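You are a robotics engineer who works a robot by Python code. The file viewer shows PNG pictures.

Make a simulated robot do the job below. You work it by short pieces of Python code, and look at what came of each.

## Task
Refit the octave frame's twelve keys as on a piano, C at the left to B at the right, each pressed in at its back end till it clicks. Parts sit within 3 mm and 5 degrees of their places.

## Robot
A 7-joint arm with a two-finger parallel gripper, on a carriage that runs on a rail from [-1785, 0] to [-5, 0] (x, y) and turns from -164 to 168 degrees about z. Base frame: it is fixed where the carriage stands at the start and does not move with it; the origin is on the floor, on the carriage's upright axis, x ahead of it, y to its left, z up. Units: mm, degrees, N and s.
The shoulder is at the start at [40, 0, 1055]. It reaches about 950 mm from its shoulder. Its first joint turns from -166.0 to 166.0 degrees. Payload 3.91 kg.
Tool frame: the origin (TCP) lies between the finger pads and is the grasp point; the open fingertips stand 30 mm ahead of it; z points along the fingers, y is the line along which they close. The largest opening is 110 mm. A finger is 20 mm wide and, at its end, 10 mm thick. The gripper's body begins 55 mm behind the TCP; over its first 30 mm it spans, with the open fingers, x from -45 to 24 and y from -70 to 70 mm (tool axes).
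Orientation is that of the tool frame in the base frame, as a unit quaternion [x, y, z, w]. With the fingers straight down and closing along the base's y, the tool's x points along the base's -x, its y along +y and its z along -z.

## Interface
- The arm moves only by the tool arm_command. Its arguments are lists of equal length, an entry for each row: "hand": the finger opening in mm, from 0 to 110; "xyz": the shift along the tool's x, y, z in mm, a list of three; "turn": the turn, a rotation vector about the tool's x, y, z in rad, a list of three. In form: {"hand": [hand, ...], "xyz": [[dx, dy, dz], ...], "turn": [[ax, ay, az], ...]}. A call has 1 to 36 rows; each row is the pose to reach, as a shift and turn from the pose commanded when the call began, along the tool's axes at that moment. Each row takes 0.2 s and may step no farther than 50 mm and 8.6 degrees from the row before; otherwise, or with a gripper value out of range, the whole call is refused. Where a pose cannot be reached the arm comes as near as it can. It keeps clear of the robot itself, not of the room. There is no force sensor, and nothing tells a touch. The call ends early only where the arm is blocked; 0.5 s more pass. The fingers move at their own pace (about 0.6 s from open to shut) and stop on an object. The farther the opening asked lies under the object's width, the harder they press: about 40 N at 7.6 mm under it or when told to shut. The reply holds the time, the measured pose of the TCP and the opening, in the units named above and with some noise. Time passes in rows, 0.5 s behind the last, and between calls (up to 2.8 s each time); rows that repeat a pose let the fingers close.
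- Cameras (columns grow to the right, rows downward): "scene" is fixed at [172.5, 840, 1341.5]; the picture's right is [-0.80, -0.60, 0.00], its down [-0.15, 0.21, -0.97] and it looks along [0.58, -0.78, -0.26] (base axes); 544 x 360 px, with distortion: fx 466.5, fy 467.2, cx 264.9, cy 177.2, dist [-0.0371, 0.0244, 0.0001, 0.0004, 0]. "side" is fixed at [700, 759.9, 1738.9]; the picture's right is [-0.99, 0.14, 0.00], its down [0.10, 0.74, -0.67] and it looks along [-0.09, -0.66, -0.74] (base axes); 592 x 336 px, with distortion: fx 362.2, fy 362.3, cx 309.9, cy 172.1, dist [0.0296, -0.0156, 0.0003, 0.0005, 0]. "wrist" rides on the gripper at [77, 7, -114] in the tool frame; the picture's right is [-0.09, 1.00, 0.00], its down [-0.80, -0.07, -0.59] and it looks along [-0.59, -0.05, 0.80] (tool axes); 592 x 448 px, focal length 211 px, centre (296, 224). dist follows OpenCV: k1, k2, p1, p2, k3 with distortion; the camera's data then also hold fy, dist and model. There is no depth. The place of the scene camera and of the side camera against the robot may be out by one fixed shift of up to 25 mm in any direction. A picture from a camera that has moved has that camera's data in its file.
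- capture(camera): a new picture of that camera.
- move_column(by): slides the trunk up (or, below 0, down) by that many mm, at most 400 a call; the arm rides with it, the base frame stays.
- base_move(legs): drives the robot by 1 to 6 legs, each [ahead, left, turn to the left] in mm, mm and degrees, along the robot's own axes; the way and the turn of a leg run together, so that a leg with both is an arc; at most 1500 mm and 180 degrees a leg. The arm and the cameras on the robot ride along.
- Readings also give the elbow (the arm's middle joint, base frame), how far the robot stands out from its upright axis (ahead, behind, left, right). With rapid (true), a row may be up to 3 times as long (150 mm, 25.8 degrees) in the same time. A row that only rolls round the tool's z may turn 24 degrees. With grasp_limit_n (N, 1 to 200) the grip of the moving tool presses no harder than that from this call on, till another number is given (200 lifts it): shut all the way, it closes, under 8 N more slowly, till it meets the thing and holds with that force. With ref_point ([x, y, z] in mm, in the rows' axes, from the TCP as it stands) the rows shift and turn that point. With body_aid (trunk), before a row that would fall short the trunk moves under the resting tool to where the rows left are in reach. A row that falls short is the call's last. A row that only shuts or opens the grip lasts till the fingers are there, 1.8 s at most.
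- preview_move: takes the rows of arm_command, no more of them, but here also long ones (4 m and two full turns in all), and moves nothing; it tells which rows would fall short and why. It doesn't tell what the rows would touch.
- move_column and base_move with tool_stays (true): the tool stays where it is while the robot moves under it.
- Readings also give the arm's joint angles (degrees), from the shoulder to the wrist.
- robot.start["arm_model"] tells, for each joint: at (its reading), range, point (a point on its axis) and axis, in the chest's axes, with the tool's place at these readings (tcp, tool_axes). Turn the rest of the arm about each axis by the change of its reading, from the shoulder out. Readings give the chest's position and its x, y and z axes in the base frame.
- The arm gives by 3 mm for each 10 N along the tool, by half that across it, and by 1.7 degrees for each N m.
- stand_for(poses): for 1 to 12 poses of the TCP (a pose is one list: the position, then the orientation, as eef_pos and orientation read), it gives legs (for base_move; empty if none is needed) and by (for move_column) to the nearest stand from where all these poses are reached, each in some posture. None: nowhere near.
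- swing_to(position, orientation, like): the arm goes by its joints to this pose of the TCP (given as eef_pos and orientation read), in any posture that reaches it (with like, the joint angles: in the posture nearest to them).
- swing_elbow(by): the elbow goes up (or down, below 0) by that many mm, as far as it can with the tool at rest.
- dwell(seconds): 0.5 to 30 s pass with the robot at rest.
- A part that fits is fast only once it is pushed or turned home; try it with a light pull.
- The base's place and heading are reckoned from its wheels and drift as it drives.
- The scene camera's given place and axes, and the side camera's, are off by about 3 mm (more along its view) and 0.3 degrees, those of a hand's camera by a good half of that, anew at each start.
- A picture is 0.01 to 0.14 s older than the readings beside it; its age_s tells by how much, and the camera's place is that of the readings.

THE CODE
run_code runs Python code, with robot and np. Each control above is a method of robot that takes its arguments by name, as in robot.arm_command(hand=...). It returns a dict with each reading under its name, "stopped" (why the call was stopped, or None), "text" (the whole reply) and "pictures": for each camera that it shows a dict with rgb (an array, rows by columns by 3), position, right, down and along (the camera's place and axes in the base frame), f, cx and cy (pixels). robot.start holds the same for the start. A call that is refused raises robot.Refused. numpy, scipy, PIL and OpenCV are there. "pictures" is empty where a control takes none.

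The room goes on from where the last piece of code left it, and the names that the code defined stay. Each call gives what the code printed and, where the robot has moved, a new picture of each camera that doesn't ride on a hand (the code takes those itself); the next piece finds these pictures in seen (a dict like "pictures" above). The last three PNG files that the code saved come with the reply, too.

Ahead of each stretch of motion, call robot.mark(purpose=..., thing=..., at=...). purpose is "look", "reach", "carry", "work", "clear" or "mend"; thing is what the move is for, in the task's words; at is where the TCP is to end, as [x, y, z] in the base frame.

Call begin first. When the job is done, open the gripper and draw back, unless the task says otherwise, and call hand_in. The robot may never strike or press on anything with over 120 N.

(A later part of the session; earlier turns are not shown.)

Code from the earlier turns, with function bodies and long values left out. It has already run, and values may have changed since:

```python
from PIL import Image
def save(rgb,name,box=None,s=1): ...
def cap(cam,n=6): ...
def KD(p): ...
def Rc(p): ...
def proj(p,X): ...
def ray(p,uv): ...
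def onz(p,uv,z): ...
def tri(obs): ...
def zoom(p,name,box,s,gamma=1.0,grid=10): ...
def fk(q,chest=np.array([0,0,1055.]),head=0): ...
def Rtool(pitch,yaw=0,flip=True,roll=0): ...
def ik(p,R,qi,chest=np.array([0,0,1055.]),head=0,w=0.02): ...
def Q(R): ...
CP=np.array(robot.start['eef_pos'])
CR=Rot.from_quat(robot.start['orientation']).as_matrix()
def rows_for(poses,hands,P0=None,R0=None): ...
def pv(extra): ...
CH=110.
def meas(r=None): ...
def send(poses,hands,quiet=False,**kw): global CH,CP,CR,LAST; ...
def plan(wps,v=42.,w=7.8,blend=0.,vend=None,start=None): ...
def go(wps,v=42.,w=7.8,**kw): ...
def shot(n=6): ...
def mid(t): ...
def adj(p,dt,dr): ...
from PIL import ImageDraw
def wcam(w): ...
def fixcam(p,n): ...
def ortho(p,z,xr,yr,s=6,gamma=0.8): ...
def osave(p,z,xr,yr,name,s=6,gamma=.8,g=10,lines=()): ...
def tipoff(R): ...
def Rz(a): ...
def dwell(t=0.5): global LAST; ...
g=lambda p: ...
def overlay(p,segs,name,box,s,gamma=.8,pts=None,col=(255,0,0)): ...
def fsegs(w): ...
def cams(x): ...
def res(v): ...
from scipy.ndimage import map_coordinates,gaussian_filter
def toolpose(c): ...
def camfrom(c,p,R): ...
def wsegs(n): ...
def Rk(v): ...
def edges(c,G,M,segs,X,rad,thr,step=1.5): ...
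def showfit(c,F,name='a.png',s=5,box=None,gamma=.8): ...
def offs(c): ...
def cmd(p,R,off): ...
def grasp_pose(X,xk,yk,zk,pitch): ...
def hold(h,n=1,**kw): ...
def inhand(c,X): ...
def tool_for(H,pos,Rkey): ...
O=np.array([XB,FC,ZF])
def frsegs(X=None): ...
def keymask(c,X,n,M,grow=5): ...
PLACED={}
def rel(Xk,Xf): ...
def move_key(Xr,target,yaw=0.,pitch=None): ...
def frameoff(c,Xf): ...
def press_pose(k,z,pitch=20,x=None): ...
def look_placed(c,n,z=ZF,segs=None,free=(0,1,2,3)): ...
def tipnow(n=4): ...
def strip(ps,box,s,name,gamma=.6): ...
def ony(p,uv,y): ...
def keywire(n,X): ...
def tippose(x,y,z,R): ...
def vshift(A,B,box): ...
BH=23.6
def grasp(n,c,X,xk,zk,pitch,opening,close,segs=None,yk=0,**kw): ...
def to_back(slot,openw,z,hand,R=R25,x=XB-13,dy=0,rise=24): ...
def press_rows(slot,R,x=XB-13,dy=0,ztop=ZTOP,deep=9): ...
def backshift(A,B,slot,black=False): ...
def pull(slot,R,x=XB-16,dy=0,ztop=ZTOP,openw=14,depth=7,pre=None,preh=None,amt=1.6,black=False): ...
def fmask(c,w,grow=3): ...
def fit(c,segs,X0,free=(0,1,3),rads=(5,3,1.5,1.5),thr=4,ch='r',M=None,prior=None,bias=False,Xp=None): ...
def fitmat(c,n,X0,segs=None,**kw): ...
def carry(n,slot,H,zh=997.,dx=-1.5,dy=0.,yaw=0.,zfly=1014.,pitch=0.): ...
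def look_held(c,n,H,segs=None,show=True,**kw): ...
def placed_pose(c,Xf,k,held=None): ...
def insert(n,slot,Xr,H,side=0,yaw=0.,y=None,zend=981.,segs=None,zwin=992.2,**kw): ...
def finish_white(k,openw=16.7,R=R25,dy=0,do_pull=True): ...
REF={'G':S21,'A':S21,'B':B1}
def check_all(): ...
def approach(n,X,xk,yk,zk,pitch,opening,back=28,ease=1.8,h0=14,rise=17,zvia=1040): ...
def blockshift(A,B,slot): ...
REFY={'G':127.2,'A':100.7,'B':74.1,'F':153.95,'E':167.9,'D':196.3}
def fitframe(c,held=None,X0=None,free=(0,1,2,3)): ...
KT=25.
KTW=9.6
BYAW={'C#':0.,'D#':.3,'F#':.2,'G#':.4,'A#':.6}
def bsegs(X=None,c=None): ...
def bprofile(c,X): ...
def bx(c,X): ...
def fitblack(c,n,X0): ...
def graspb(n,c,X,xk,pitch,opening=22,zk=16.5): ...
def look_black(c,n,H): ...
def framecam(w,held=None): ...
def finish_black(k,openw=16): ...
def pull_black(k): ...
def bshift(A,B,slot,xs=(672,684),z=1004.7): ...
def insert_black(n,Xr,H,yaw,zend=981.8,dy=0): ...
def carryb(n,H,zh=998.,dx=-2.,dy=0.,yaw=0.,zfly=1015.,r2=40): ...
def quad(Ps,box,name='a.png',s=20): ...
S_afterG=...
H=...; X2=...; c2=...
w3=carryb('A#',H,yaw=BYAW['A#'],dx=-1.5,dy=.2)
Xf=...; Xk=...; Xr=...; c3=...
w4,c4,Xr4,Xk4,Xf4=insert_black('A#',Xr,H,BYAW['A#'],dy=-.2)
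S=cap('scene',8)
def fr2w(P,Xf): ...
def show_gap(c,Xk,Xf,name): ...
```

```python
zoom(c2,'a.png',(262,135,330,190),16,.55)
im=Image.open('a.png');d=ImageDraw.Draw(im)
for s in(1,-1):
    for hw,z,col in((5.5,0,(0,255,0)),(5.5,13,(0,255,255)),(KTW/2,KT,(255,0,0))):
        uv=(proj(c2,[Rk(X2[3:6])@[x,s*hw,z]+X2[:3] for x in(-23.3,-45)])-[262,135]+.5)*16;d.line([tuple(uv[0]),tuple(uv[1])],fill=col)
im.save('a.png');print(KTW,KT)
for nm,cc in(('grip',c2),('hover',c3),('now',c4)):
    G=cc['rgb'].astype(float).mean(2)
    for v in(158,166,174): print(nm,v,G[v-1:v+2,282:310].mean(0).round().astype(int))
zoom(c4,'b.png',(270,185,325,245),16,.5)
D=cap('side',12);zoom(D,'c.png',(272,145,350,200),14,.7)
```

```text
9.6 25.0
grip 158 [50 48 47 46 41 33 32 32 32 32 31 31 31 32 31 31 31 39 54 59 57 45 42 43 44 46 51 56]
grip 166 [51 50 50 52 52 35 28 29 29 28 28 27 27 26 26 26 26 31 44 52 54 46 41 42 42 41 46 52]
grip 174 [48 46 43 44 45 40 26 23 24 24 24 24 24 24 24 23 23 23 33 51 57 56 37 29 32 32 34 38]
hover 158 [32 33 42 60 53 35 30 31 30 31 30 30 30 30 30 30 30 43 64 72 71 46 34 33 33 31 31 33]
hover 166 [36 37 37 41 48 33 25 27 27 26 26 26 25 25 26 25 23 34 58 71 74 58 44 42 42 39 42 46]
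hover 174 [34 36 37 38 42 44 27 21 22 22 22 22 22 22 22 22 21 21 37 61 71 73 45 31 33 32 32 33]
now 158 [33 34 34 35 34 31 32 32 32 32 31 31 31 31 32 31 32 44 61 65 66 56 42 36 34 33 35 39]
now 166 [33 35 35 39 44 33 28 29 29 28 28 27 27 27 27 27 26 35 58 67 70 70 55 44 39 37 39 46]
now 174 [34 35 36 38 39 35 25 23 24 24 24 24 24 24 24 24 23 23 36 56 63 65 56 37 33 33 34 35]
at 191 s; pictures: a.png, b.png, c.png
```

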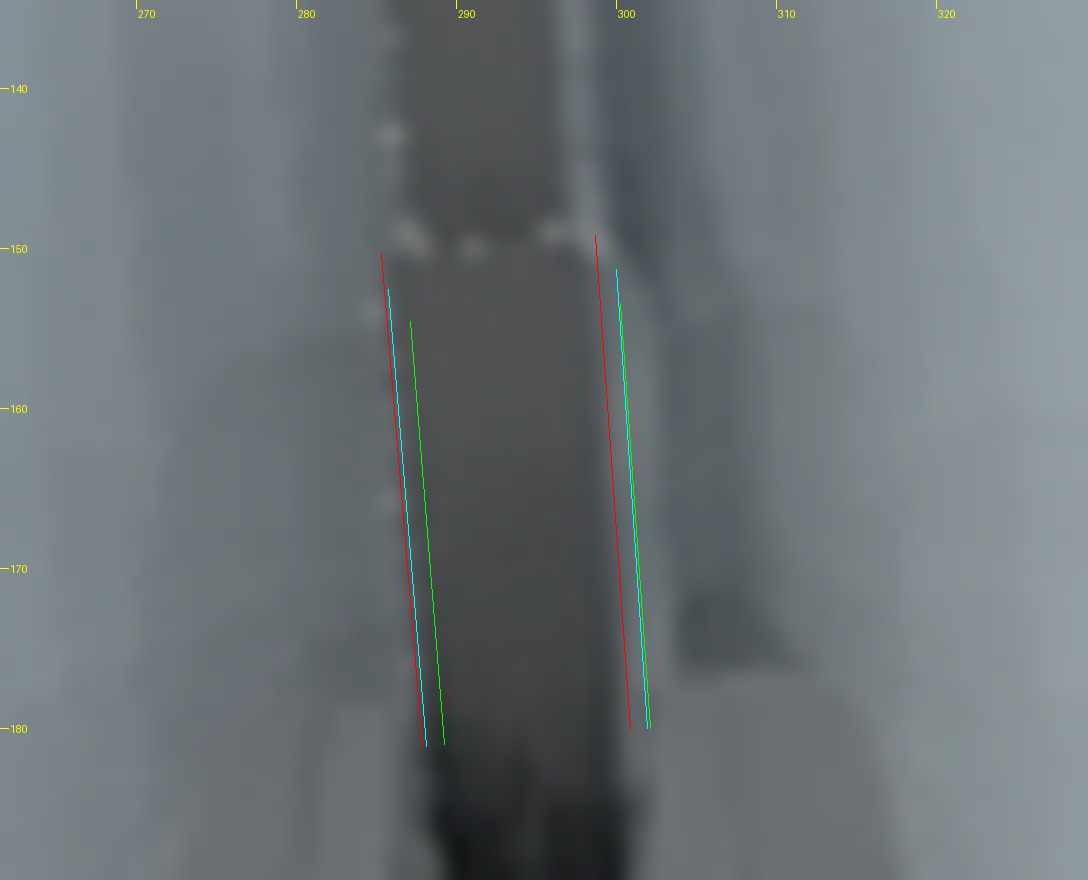

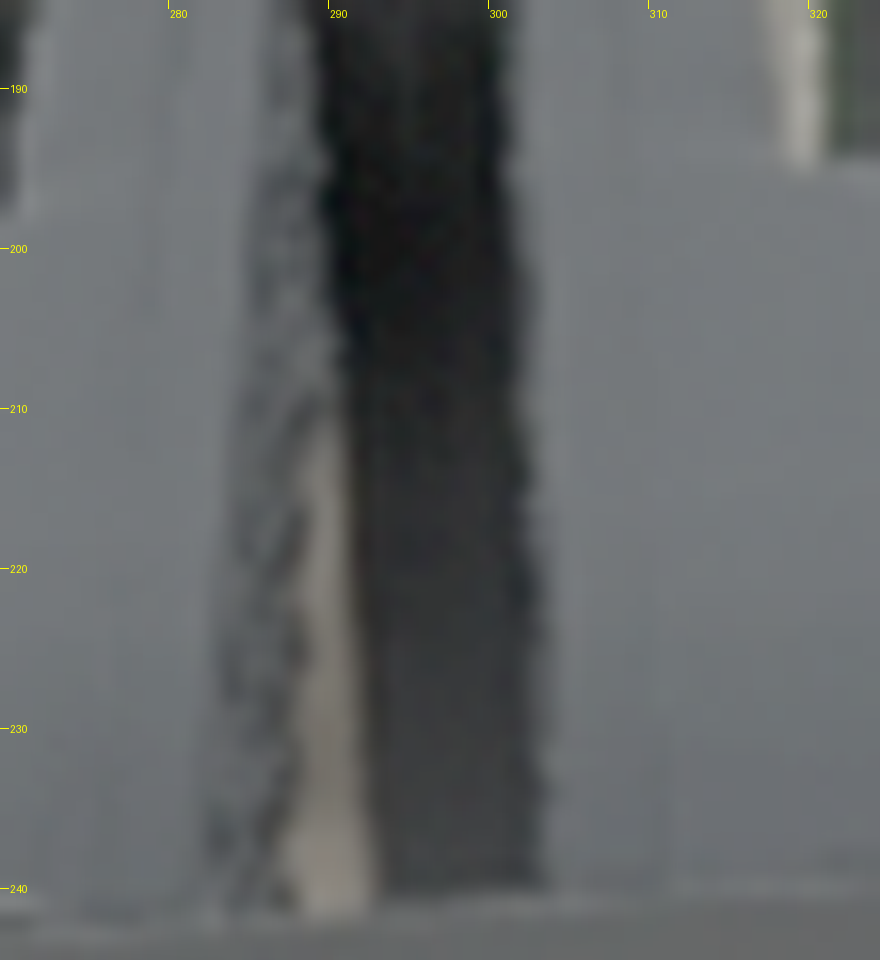

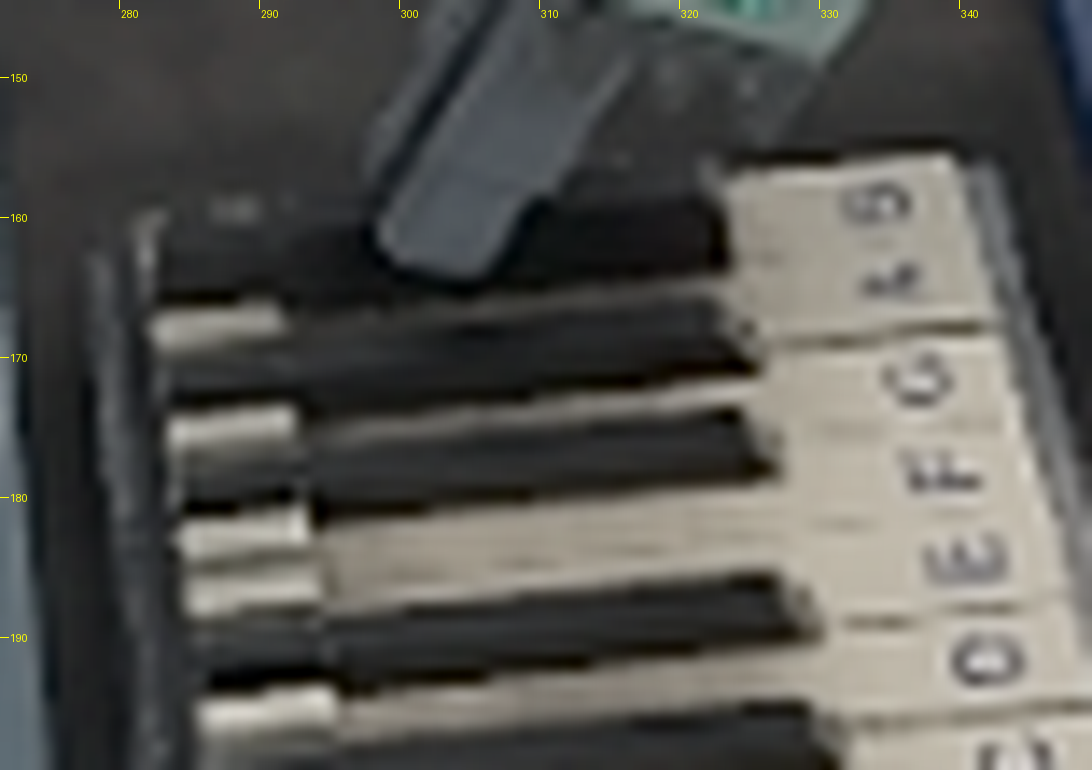

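```python
robot.mark(purpose='mend',thing='key A#',at=[float(v) for v in CP+[0,-.7,0]])
P0=CP.copy()
send([(P0+[0,0,10],CR),(P0+[0,-.7,10.2],CR)],[CH]*2)
w5=shot(8);c5=wcam(w5);Xr5,Xk5,Xf5=look_black(c5,'A#',H);show_gap(c5,Xk5,Xf5,'b.png')
```

```text
t 191.8 n 2 pos [ 620.    86.6 1038.2] err [-0.78 -1.03  0.08] rot [ 0.37 -0.05 -0.24] w 9.5 q [27.1, 30.2, 49.0, 100.9, -44.2, 40.5, -137.8] chest [-0.5, 0.1, 1055.0]  
frame [ 0.6   0.03 -0.1   0.14  0.    0.  ] off [-0.38 -0.8   1.03] [ 0.25 -0.12 -0.3 ] 
 rel [684.14  87.45 990.96   0.51   0.24   0.25] slot 87.4
at 192 s; pictures: scene, side, a.png, b.png
```

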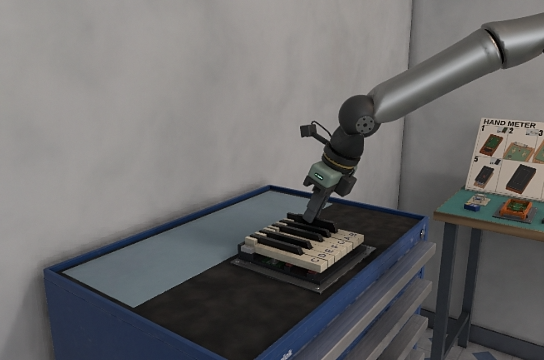

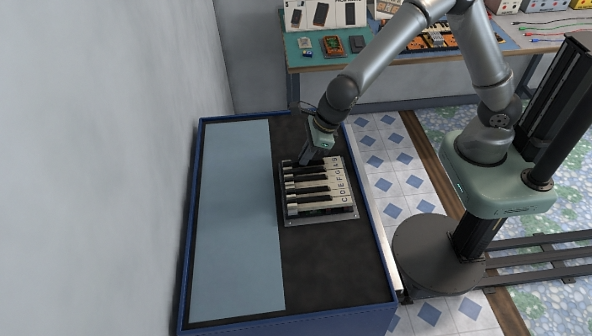

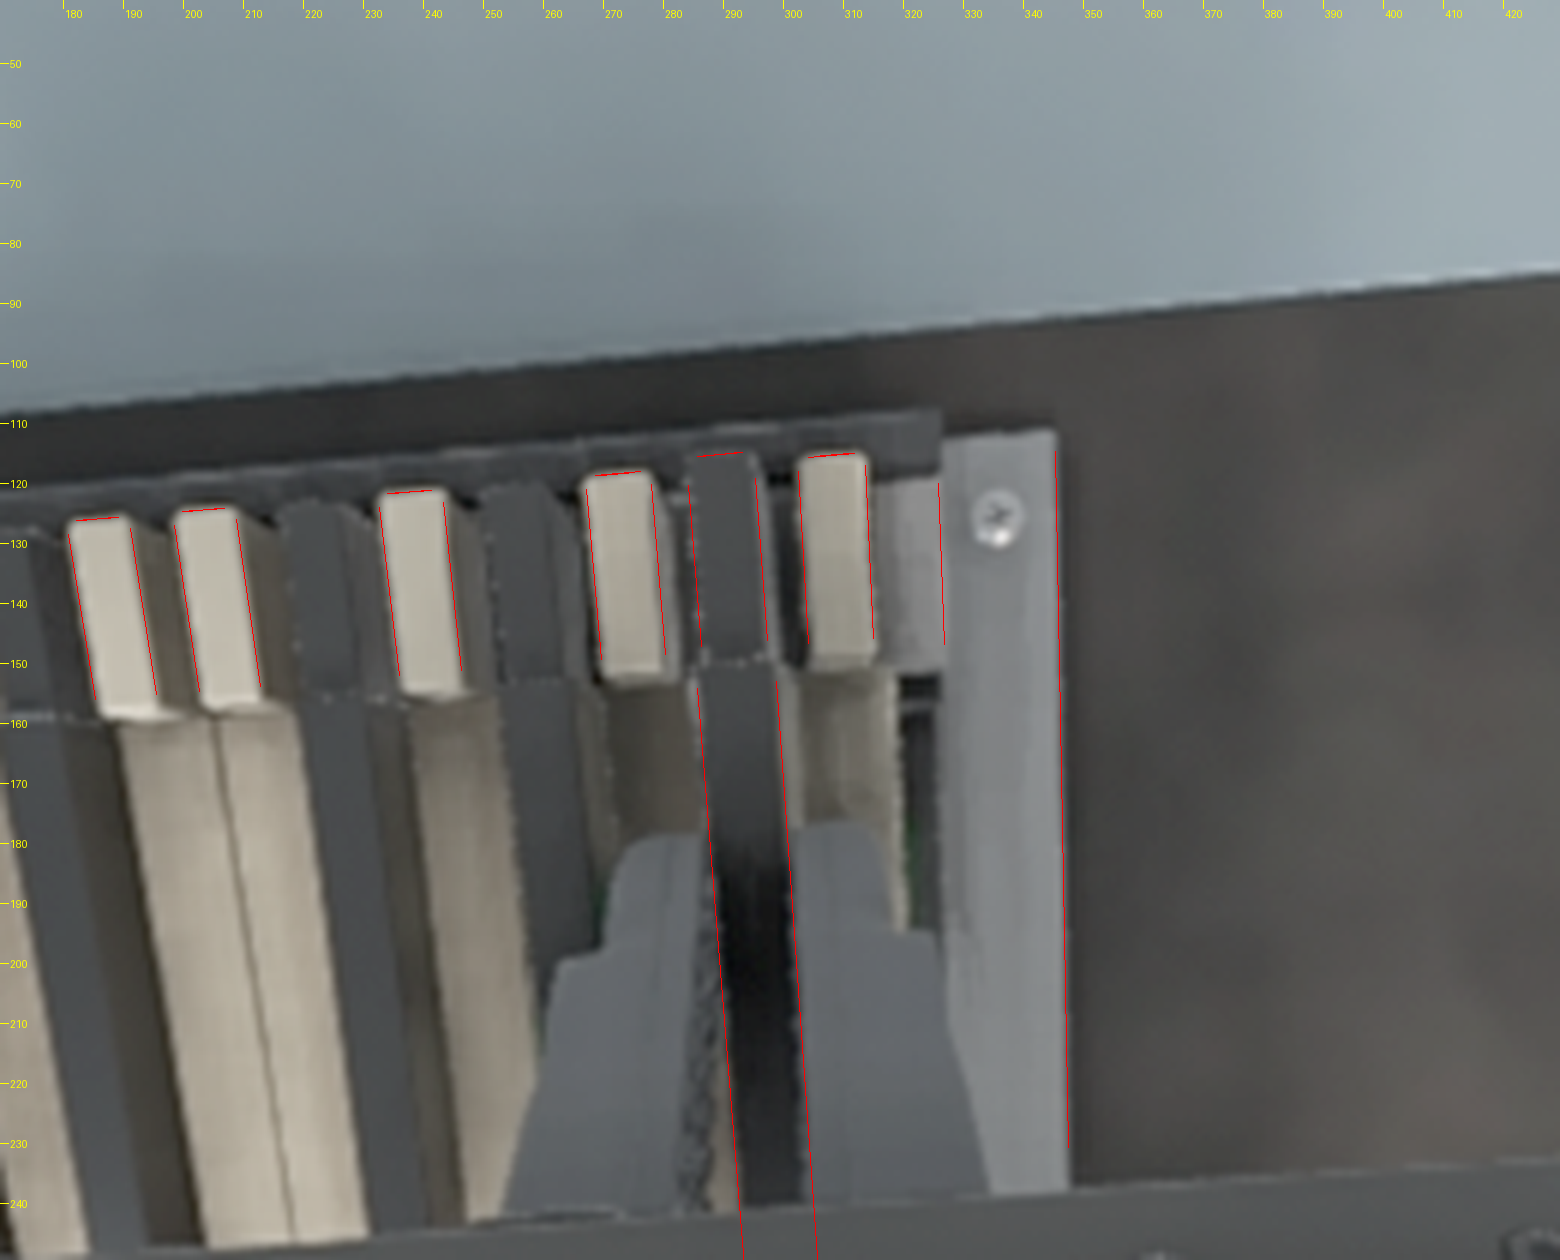

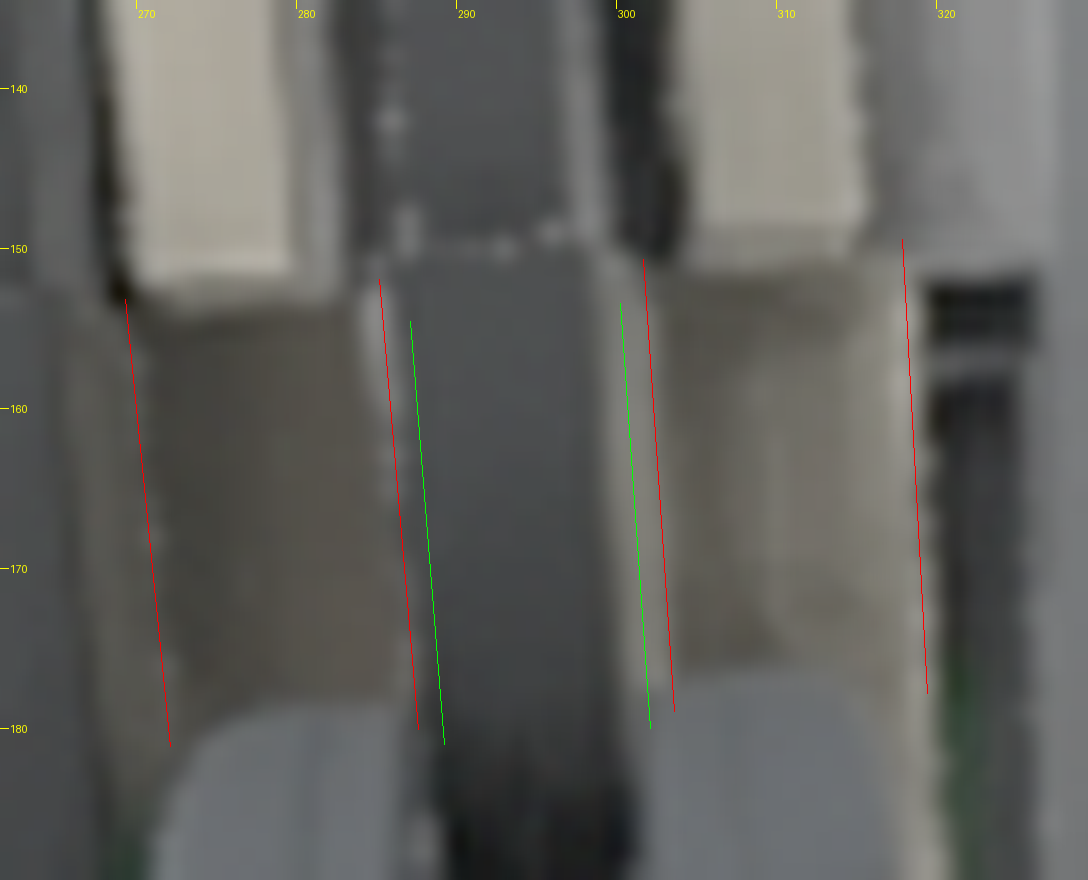

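```python
robot.mark(purpose='carry',thing='key A#',at=[float(v) for v in CP+[1,0,-9]])
P0=CP.copy()
send([(P0+[.2,0,-3.5],CR),(P0+[1.0,0,-8.7],CR)],[CH]*2)
w6=shot(8);c6=wcam(w6);Xr6,Xk6,Xf6=look_black(c6,'A#',H)
S=cap('scene',8);zoom(S,'b.png',(255,185,355,265),10,.7)
```

```text
t 192.5 n 2 pos [ 621.1   87.2 1031.4] err [-0.68 -0.43  1.98] rot [ 0.14 -0.3  -0.29] w 9.4 q [26.4, 30.8, 48.2, 101.2, -45.2, 39.6, -137.0] chest [-0.8, 0.1, 1055.1]  
frame [-0.56  1.54  0.03  0.22  0.    0.  ] off [-0.33 -0.56  2.55] [ 0.27 -0.21 -0.2 ] 
 rel [685.27  87.8  983.88   0.6    0.16   0.26] slot 87.4
at 192 s; pictures: scene, side, a.png, b.png
```

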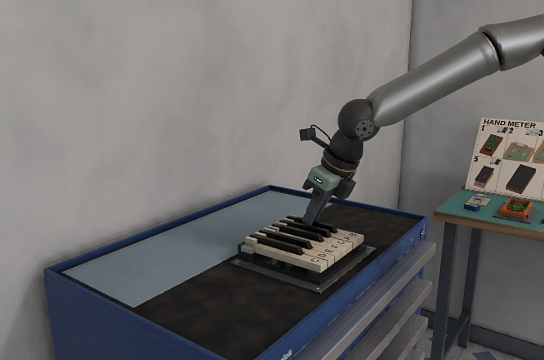

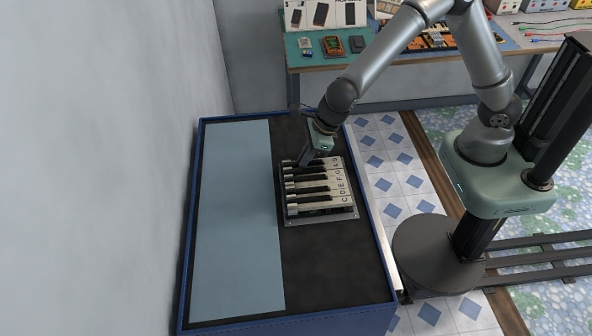

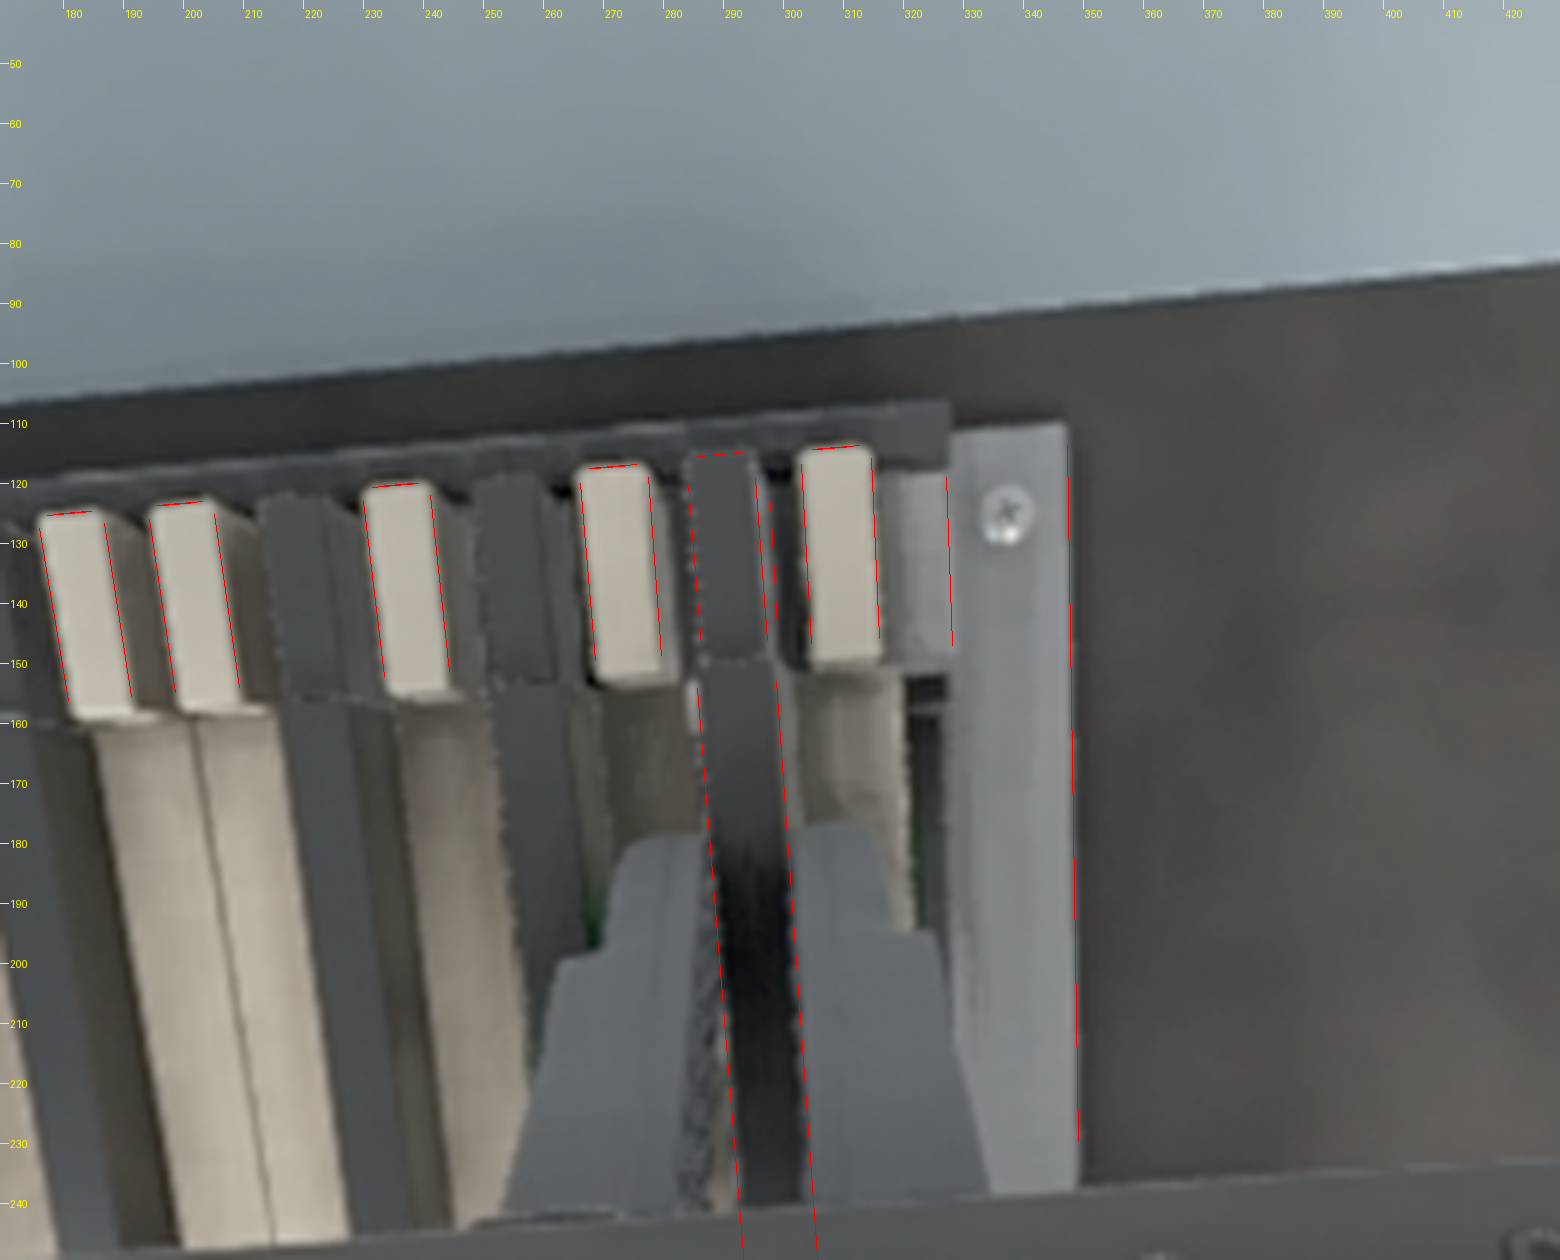

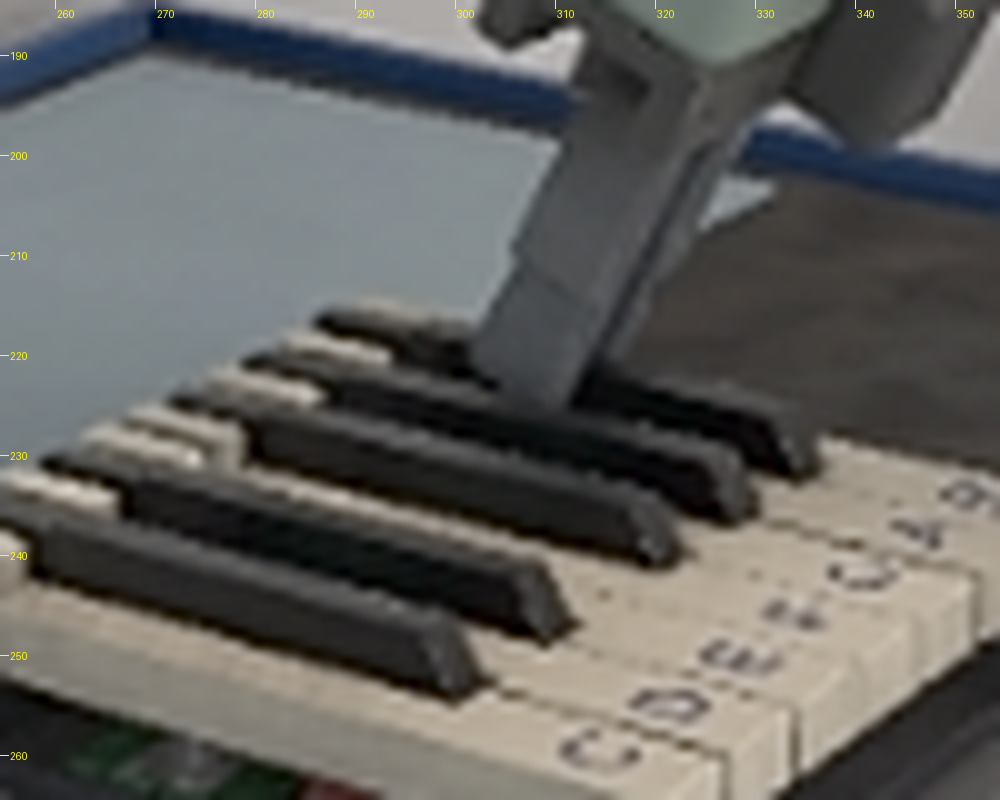

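```python
A,B=finish_black('A#',openw=15);REF['A#']=B;A_A=A
w=shot(8);zoom(w,'b.png',(200,60,420,260),5,.6)
quad([A,B],(277,206,307,228))
for P in (A,B): print(P['rgb'][212:220,284:292].astype(float).mean(2).round().astype(int))
```

```text
[([626.5, 86.5, 999.2], 15), ([626.5, 86.5, 1012.6], 15.0), ([648.3, 87.4, 1017.0], 0.2), ([658.5, 87.4, 1013.0], 0.0)]
t 195.2 n 10 pos [ 654.3   88.2 1041.7] err [ 0.72 -0.4   1.48] rot [-0.09  0.18 -0.14] w 0.2 q [23.6, 34.5, 47.0, 93.4, -45.4, 44.1, -138.5] chest [-0.2, 0.1, 1054.9]  
drop px -7.21
[[106 106 106 107 107 107 106 107]
 [106 107 107 107 107 107 107 106]
 [107 108 111 111 111 112 110 110]
 [106 108 110  98  90  97 100 116]
 [105 108  75  34  35  46  46  59]
 [104 102  42   3   5  15  19  26]
 [131 131 114  78  17   4   5   3]
 [110 122 134 138 142 133 122  62]]
[[106 107 107 108 109 111  44  39]
 [107 107 108 108 108 113 101  48]
 [108 109 109 109 109 111 115 109]
 [106 107 109 112 113 118  85  84]
 [106 108 107  83  68  79  40  36]
 [105 106  75  15  11  25  38  43]
 [120 119 108  68  15   5   8   8]
 [106 114 121 125 127 113 102  48]]
at 195 s; pictures: scene, side, b.png, a.png
```

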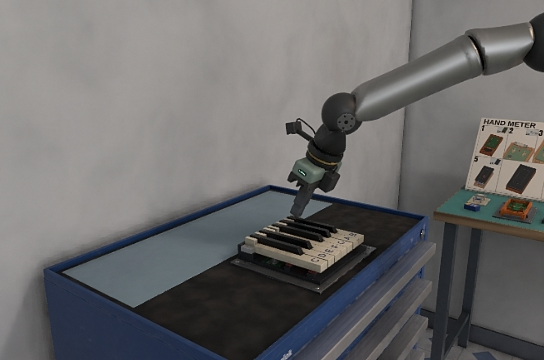

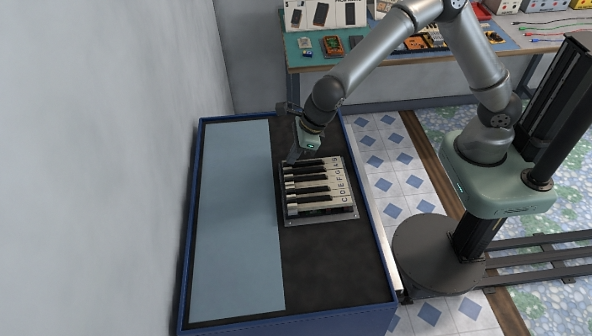

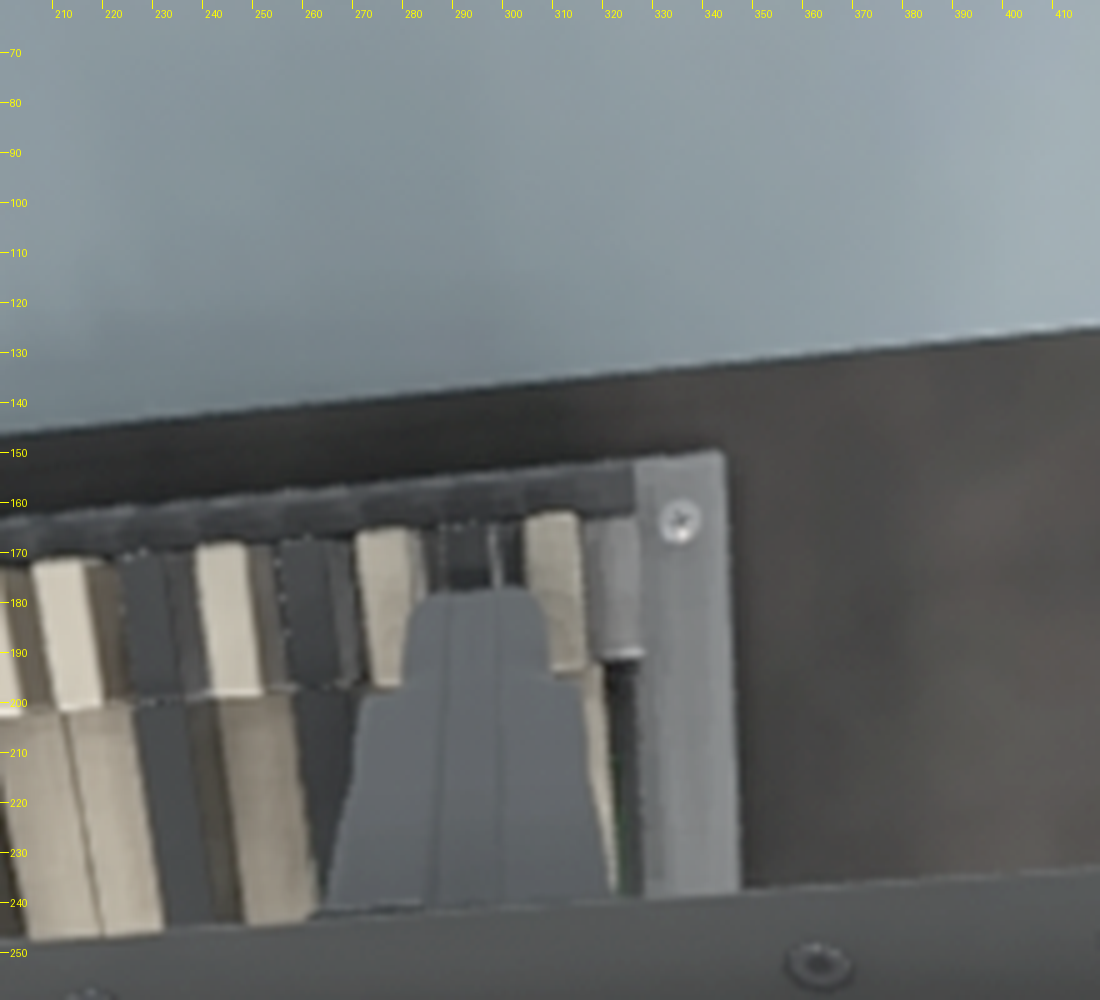

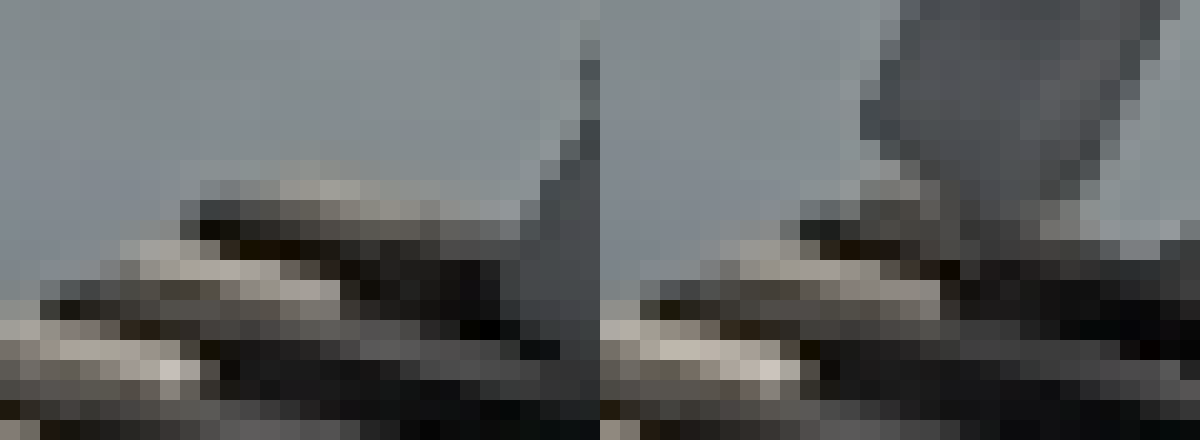

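```python
PA,PB=pull_black('A#')
for P in (PA,PB): print(P['rgb'][212:220,284:292].astype(float).mean(2).round().astype(int))
w=shot(8);w_pullA=w;zoom(w,'a.png',(120,90,380,260),5,.6)
print('A block vs before A#',bshift(S_afterG,PB,'A',(676,686)),'G',bshift(S_afterG,PB,'G',(670,686)))
```

```text
t 196.9 n 4 pos [ 637.2   89.  1031.1] err [0.12 0.4  2.38] rot [-0.06  0.04 -0.25] w 10.9 q [24.2, 32.7, 46.5, 97.9, -46.0, 41.0, -136.3] chest [-0.7, -0.0, 1055.1]  
PULL A# hand rose 0.0 of 1.6 key shift px -0.0 w 11.0
[[106 106 106 107 106 107 107 108]
 [107 106 107 107 107 108 108 108]
 [107 107 108 108 108 108 109 111]
 [105 106 108 111 112 114 117 110]
 [106 107 105  84  74  77  72  50]
 [103 105  76  16  16  28  42  41]
 [129 128 116  73  17   6   9   8]
 [109 119 127 133 138 132 121  58]]
[[105 106 106 107 107 107 107 107]
 [106 106 107 107 107 108 107 107]
 [107 108 108 108 108 108 109 111]
 [106 106 108 111 111 114 116 111]
 [105 107 105  84  73  78  73  49]
 [103 104  76  16  16  28  42  40]
 [129 128 116  74  17   6   9   8]
 [108 118 127 134 139 132 122  54]]
A block vs before A# -0.16 G 0.1
at 197 s; pictures: scene, side, a.png
```

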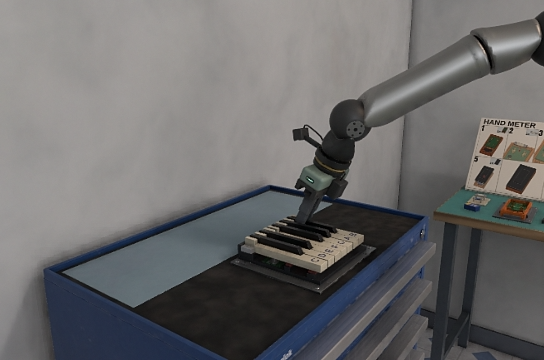

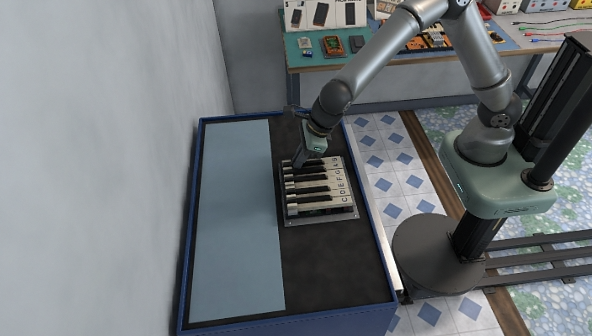

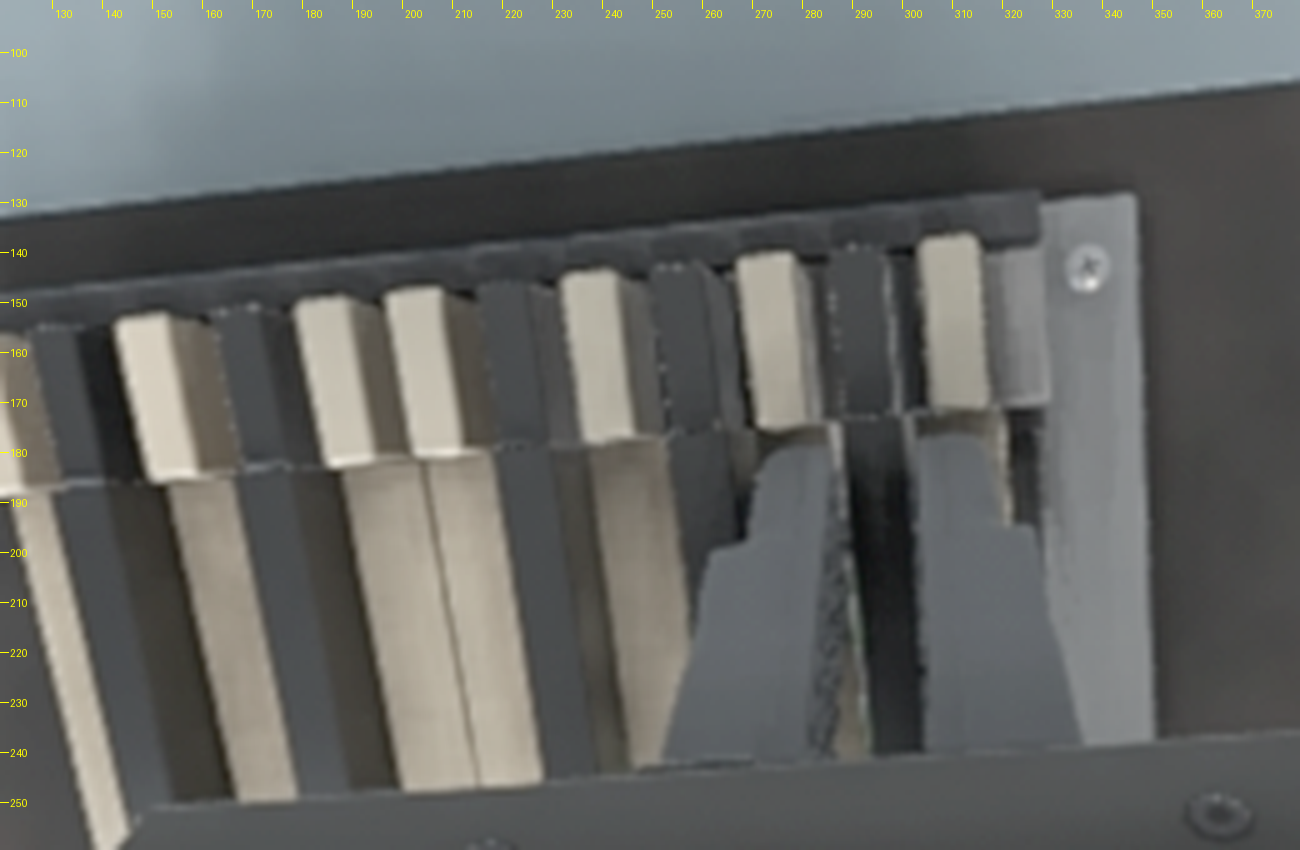

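```python
def blockpos(c,Xf,keys=None):
    G=c['rgb'].astype(float).mean(2);out={}
    for k,y in REFY.items():
        if keys and k not in keys: continue
        zt=981+BH
        xs=np.arange(682,690,.05)
        pr=np.mean([map_coordinates(G,proj(c,fr2w(np.c_[xs,np.full(len(xs),y+d),np.full(len(xs),zt)],Xf))[:,::-1].T,order=3) for d in np.linspace(-2.2,2.2,7)],0)
        hi=pr[:25].mean();lo=pr[-25:].mean();i=np.argmax(pr<(hi+lo)/2)
        ys=np.arange(-7,7,.05)
        pr=np.mean([map_coordinates(G,proj(c,fr2w(np.c_[np.full(len(ys),x),y+ys,np.full(len(ys),zt)],Xf))[:,::-1].T,order=3) for x in np.linspace(668,682,9)],0)
        g=np.gradient(pr)
        out[k]=(round(float(xs[i]),2),round(float(ys[np.argmin(g)]),2))
    return out
cP=wcam(w_pullA);XfP,_=fitframe(cP)
for nm,cc,xf in(('hover',c3,Xf),('blocked',c4,Xf4),('in gap',c5,Xf5),('seat',c6,Xf6),('pull',cP,XfP)):
    print(nm,np.round(cc['position'],0),blockpos(cc,xf))
quad([S_afterG,A_A,B,PB],(270,206,300,228))
```

```text
hover [ 640.   79. 1181.] {'G': (685.75, 4.0), 'A': (685.9, 4.25), 'B': (685.95, 4.1), 'F': (685.8, 3.85), 'E': (685.75, 4.0), 'D': (685.65, 3.7), 'C': (685.65, 4.15)}
blocked [ 638.   82. 1178.] {'G': (685.8, 3.85), 'A': (685.95, 4.3), 'B': (685.9, 4.05), 'F': (685.7, 3.9), 'E': (685.75, 3.95), 'D': (685.75, 3.7), 'C': (685.65, 4.2)}
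in gap [ 641.   79. 1174.] {'G': (685.85, 3.95), 'A': (685.85, 4.25), 'B': (685.95, 4.1), 'F': (685.8, 3.85), 'E': (685.7, 3.9), 'D': (685.75, 3.7), 'C': (685.65, 4.15)}
seat [ 640.   81. 1167.] {'G': (685.8, 3.9), 'A': (685.85, 4.1), 'B': (685.8, 4.05), 'F': (685.75, 3.85), 'E': (685.75, 3.9), 'D': (685.7, 3.65), 'C': (685.7, 4.15)}
pull [ 657.   80. 1167.] {'G': (685.85, 3.95), 'A': (685.9, 4.2), 'B': (685.85, 4.1), 'F': (685.85, 3.85), 'E': (685.75, 3.9), 'D': (685.7, 3.7), 'C': (685.75, 4.15)}
at 197 s; pictures: a.png
```

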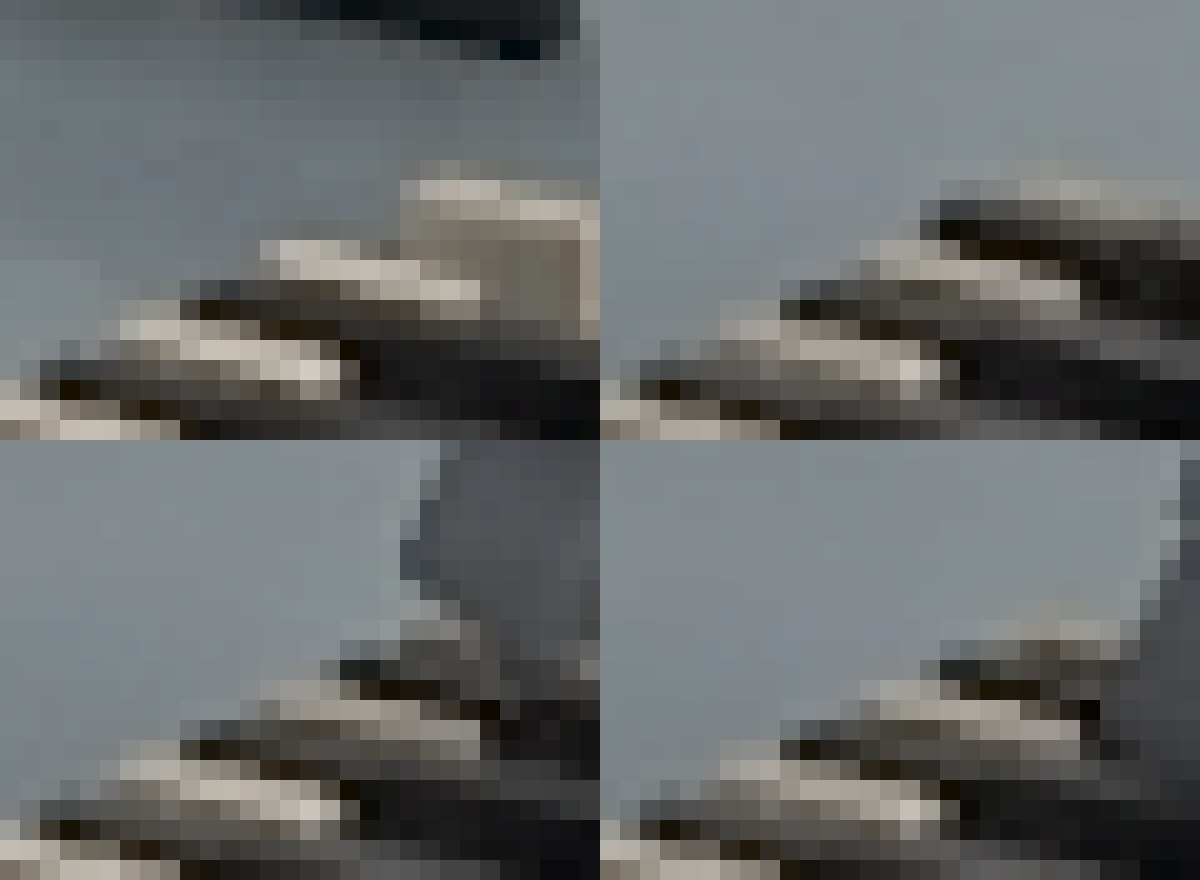

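```python
PLACED['A#']=np.array([685.3,87.8,981,0,0,0]);REF['A#']=PB
P0=CP-[0,0,1.8];Pe=np.array([465.,135.,1150.])
p1,h1=plan([(P0+[-2,0,24],CR,16),(P0+[-40,12,70],CR,40),(Pe,CR,80)],v=38,start=(P0+[0,0,9],CR,16))
p1=[(P0,CR),(P0,CR),(P0,CR),(P0+[0,0,9],CR)]+p1;h1=[CH,CH,16,16]+h1
t=robot.preview_move(**rows_for(p1,h1))['text'];print(t,[round(h) for h in h1],[round(p[2]) for p,_ in p1])
if 'every row' in t:
    robot.mark(purpose='clear',thing='octave frame',at=[float(v) for v in Pe])
    send(p1,h1)
    wF=shot(12);zoom(wF,'a.png',(200,70,400,260),7,.7)
    SF=cap('scene',16);zoom(SF,'b.png',(228,200,380,295),9,.7)
    DF=cap('side',16);zoom(DF,'c.png',(268,145,368,235),12,.7)
```

```text
every row is in reach [0, 0, 16, 16, 18, 33, 45, 55, 65, 75, 80] [1029, 1029, 1029, 1038, 1056, 1084, 1105, 1118, 1131, 1144, 1150]
t 200.1 n 11 pos [ 465.5  135.  1151.9] err [0.5 0.  1.9] rot [ 0.3  -0.18 -0.29] w 79.8 q [43.5, -7.2, 60.5, 115.2, -1.8, 44.2, -160.5] chest [-0.5, -0.1, 1055.1]
at 200 s; pictures: scene, side, a.png, b.png, c.png
```

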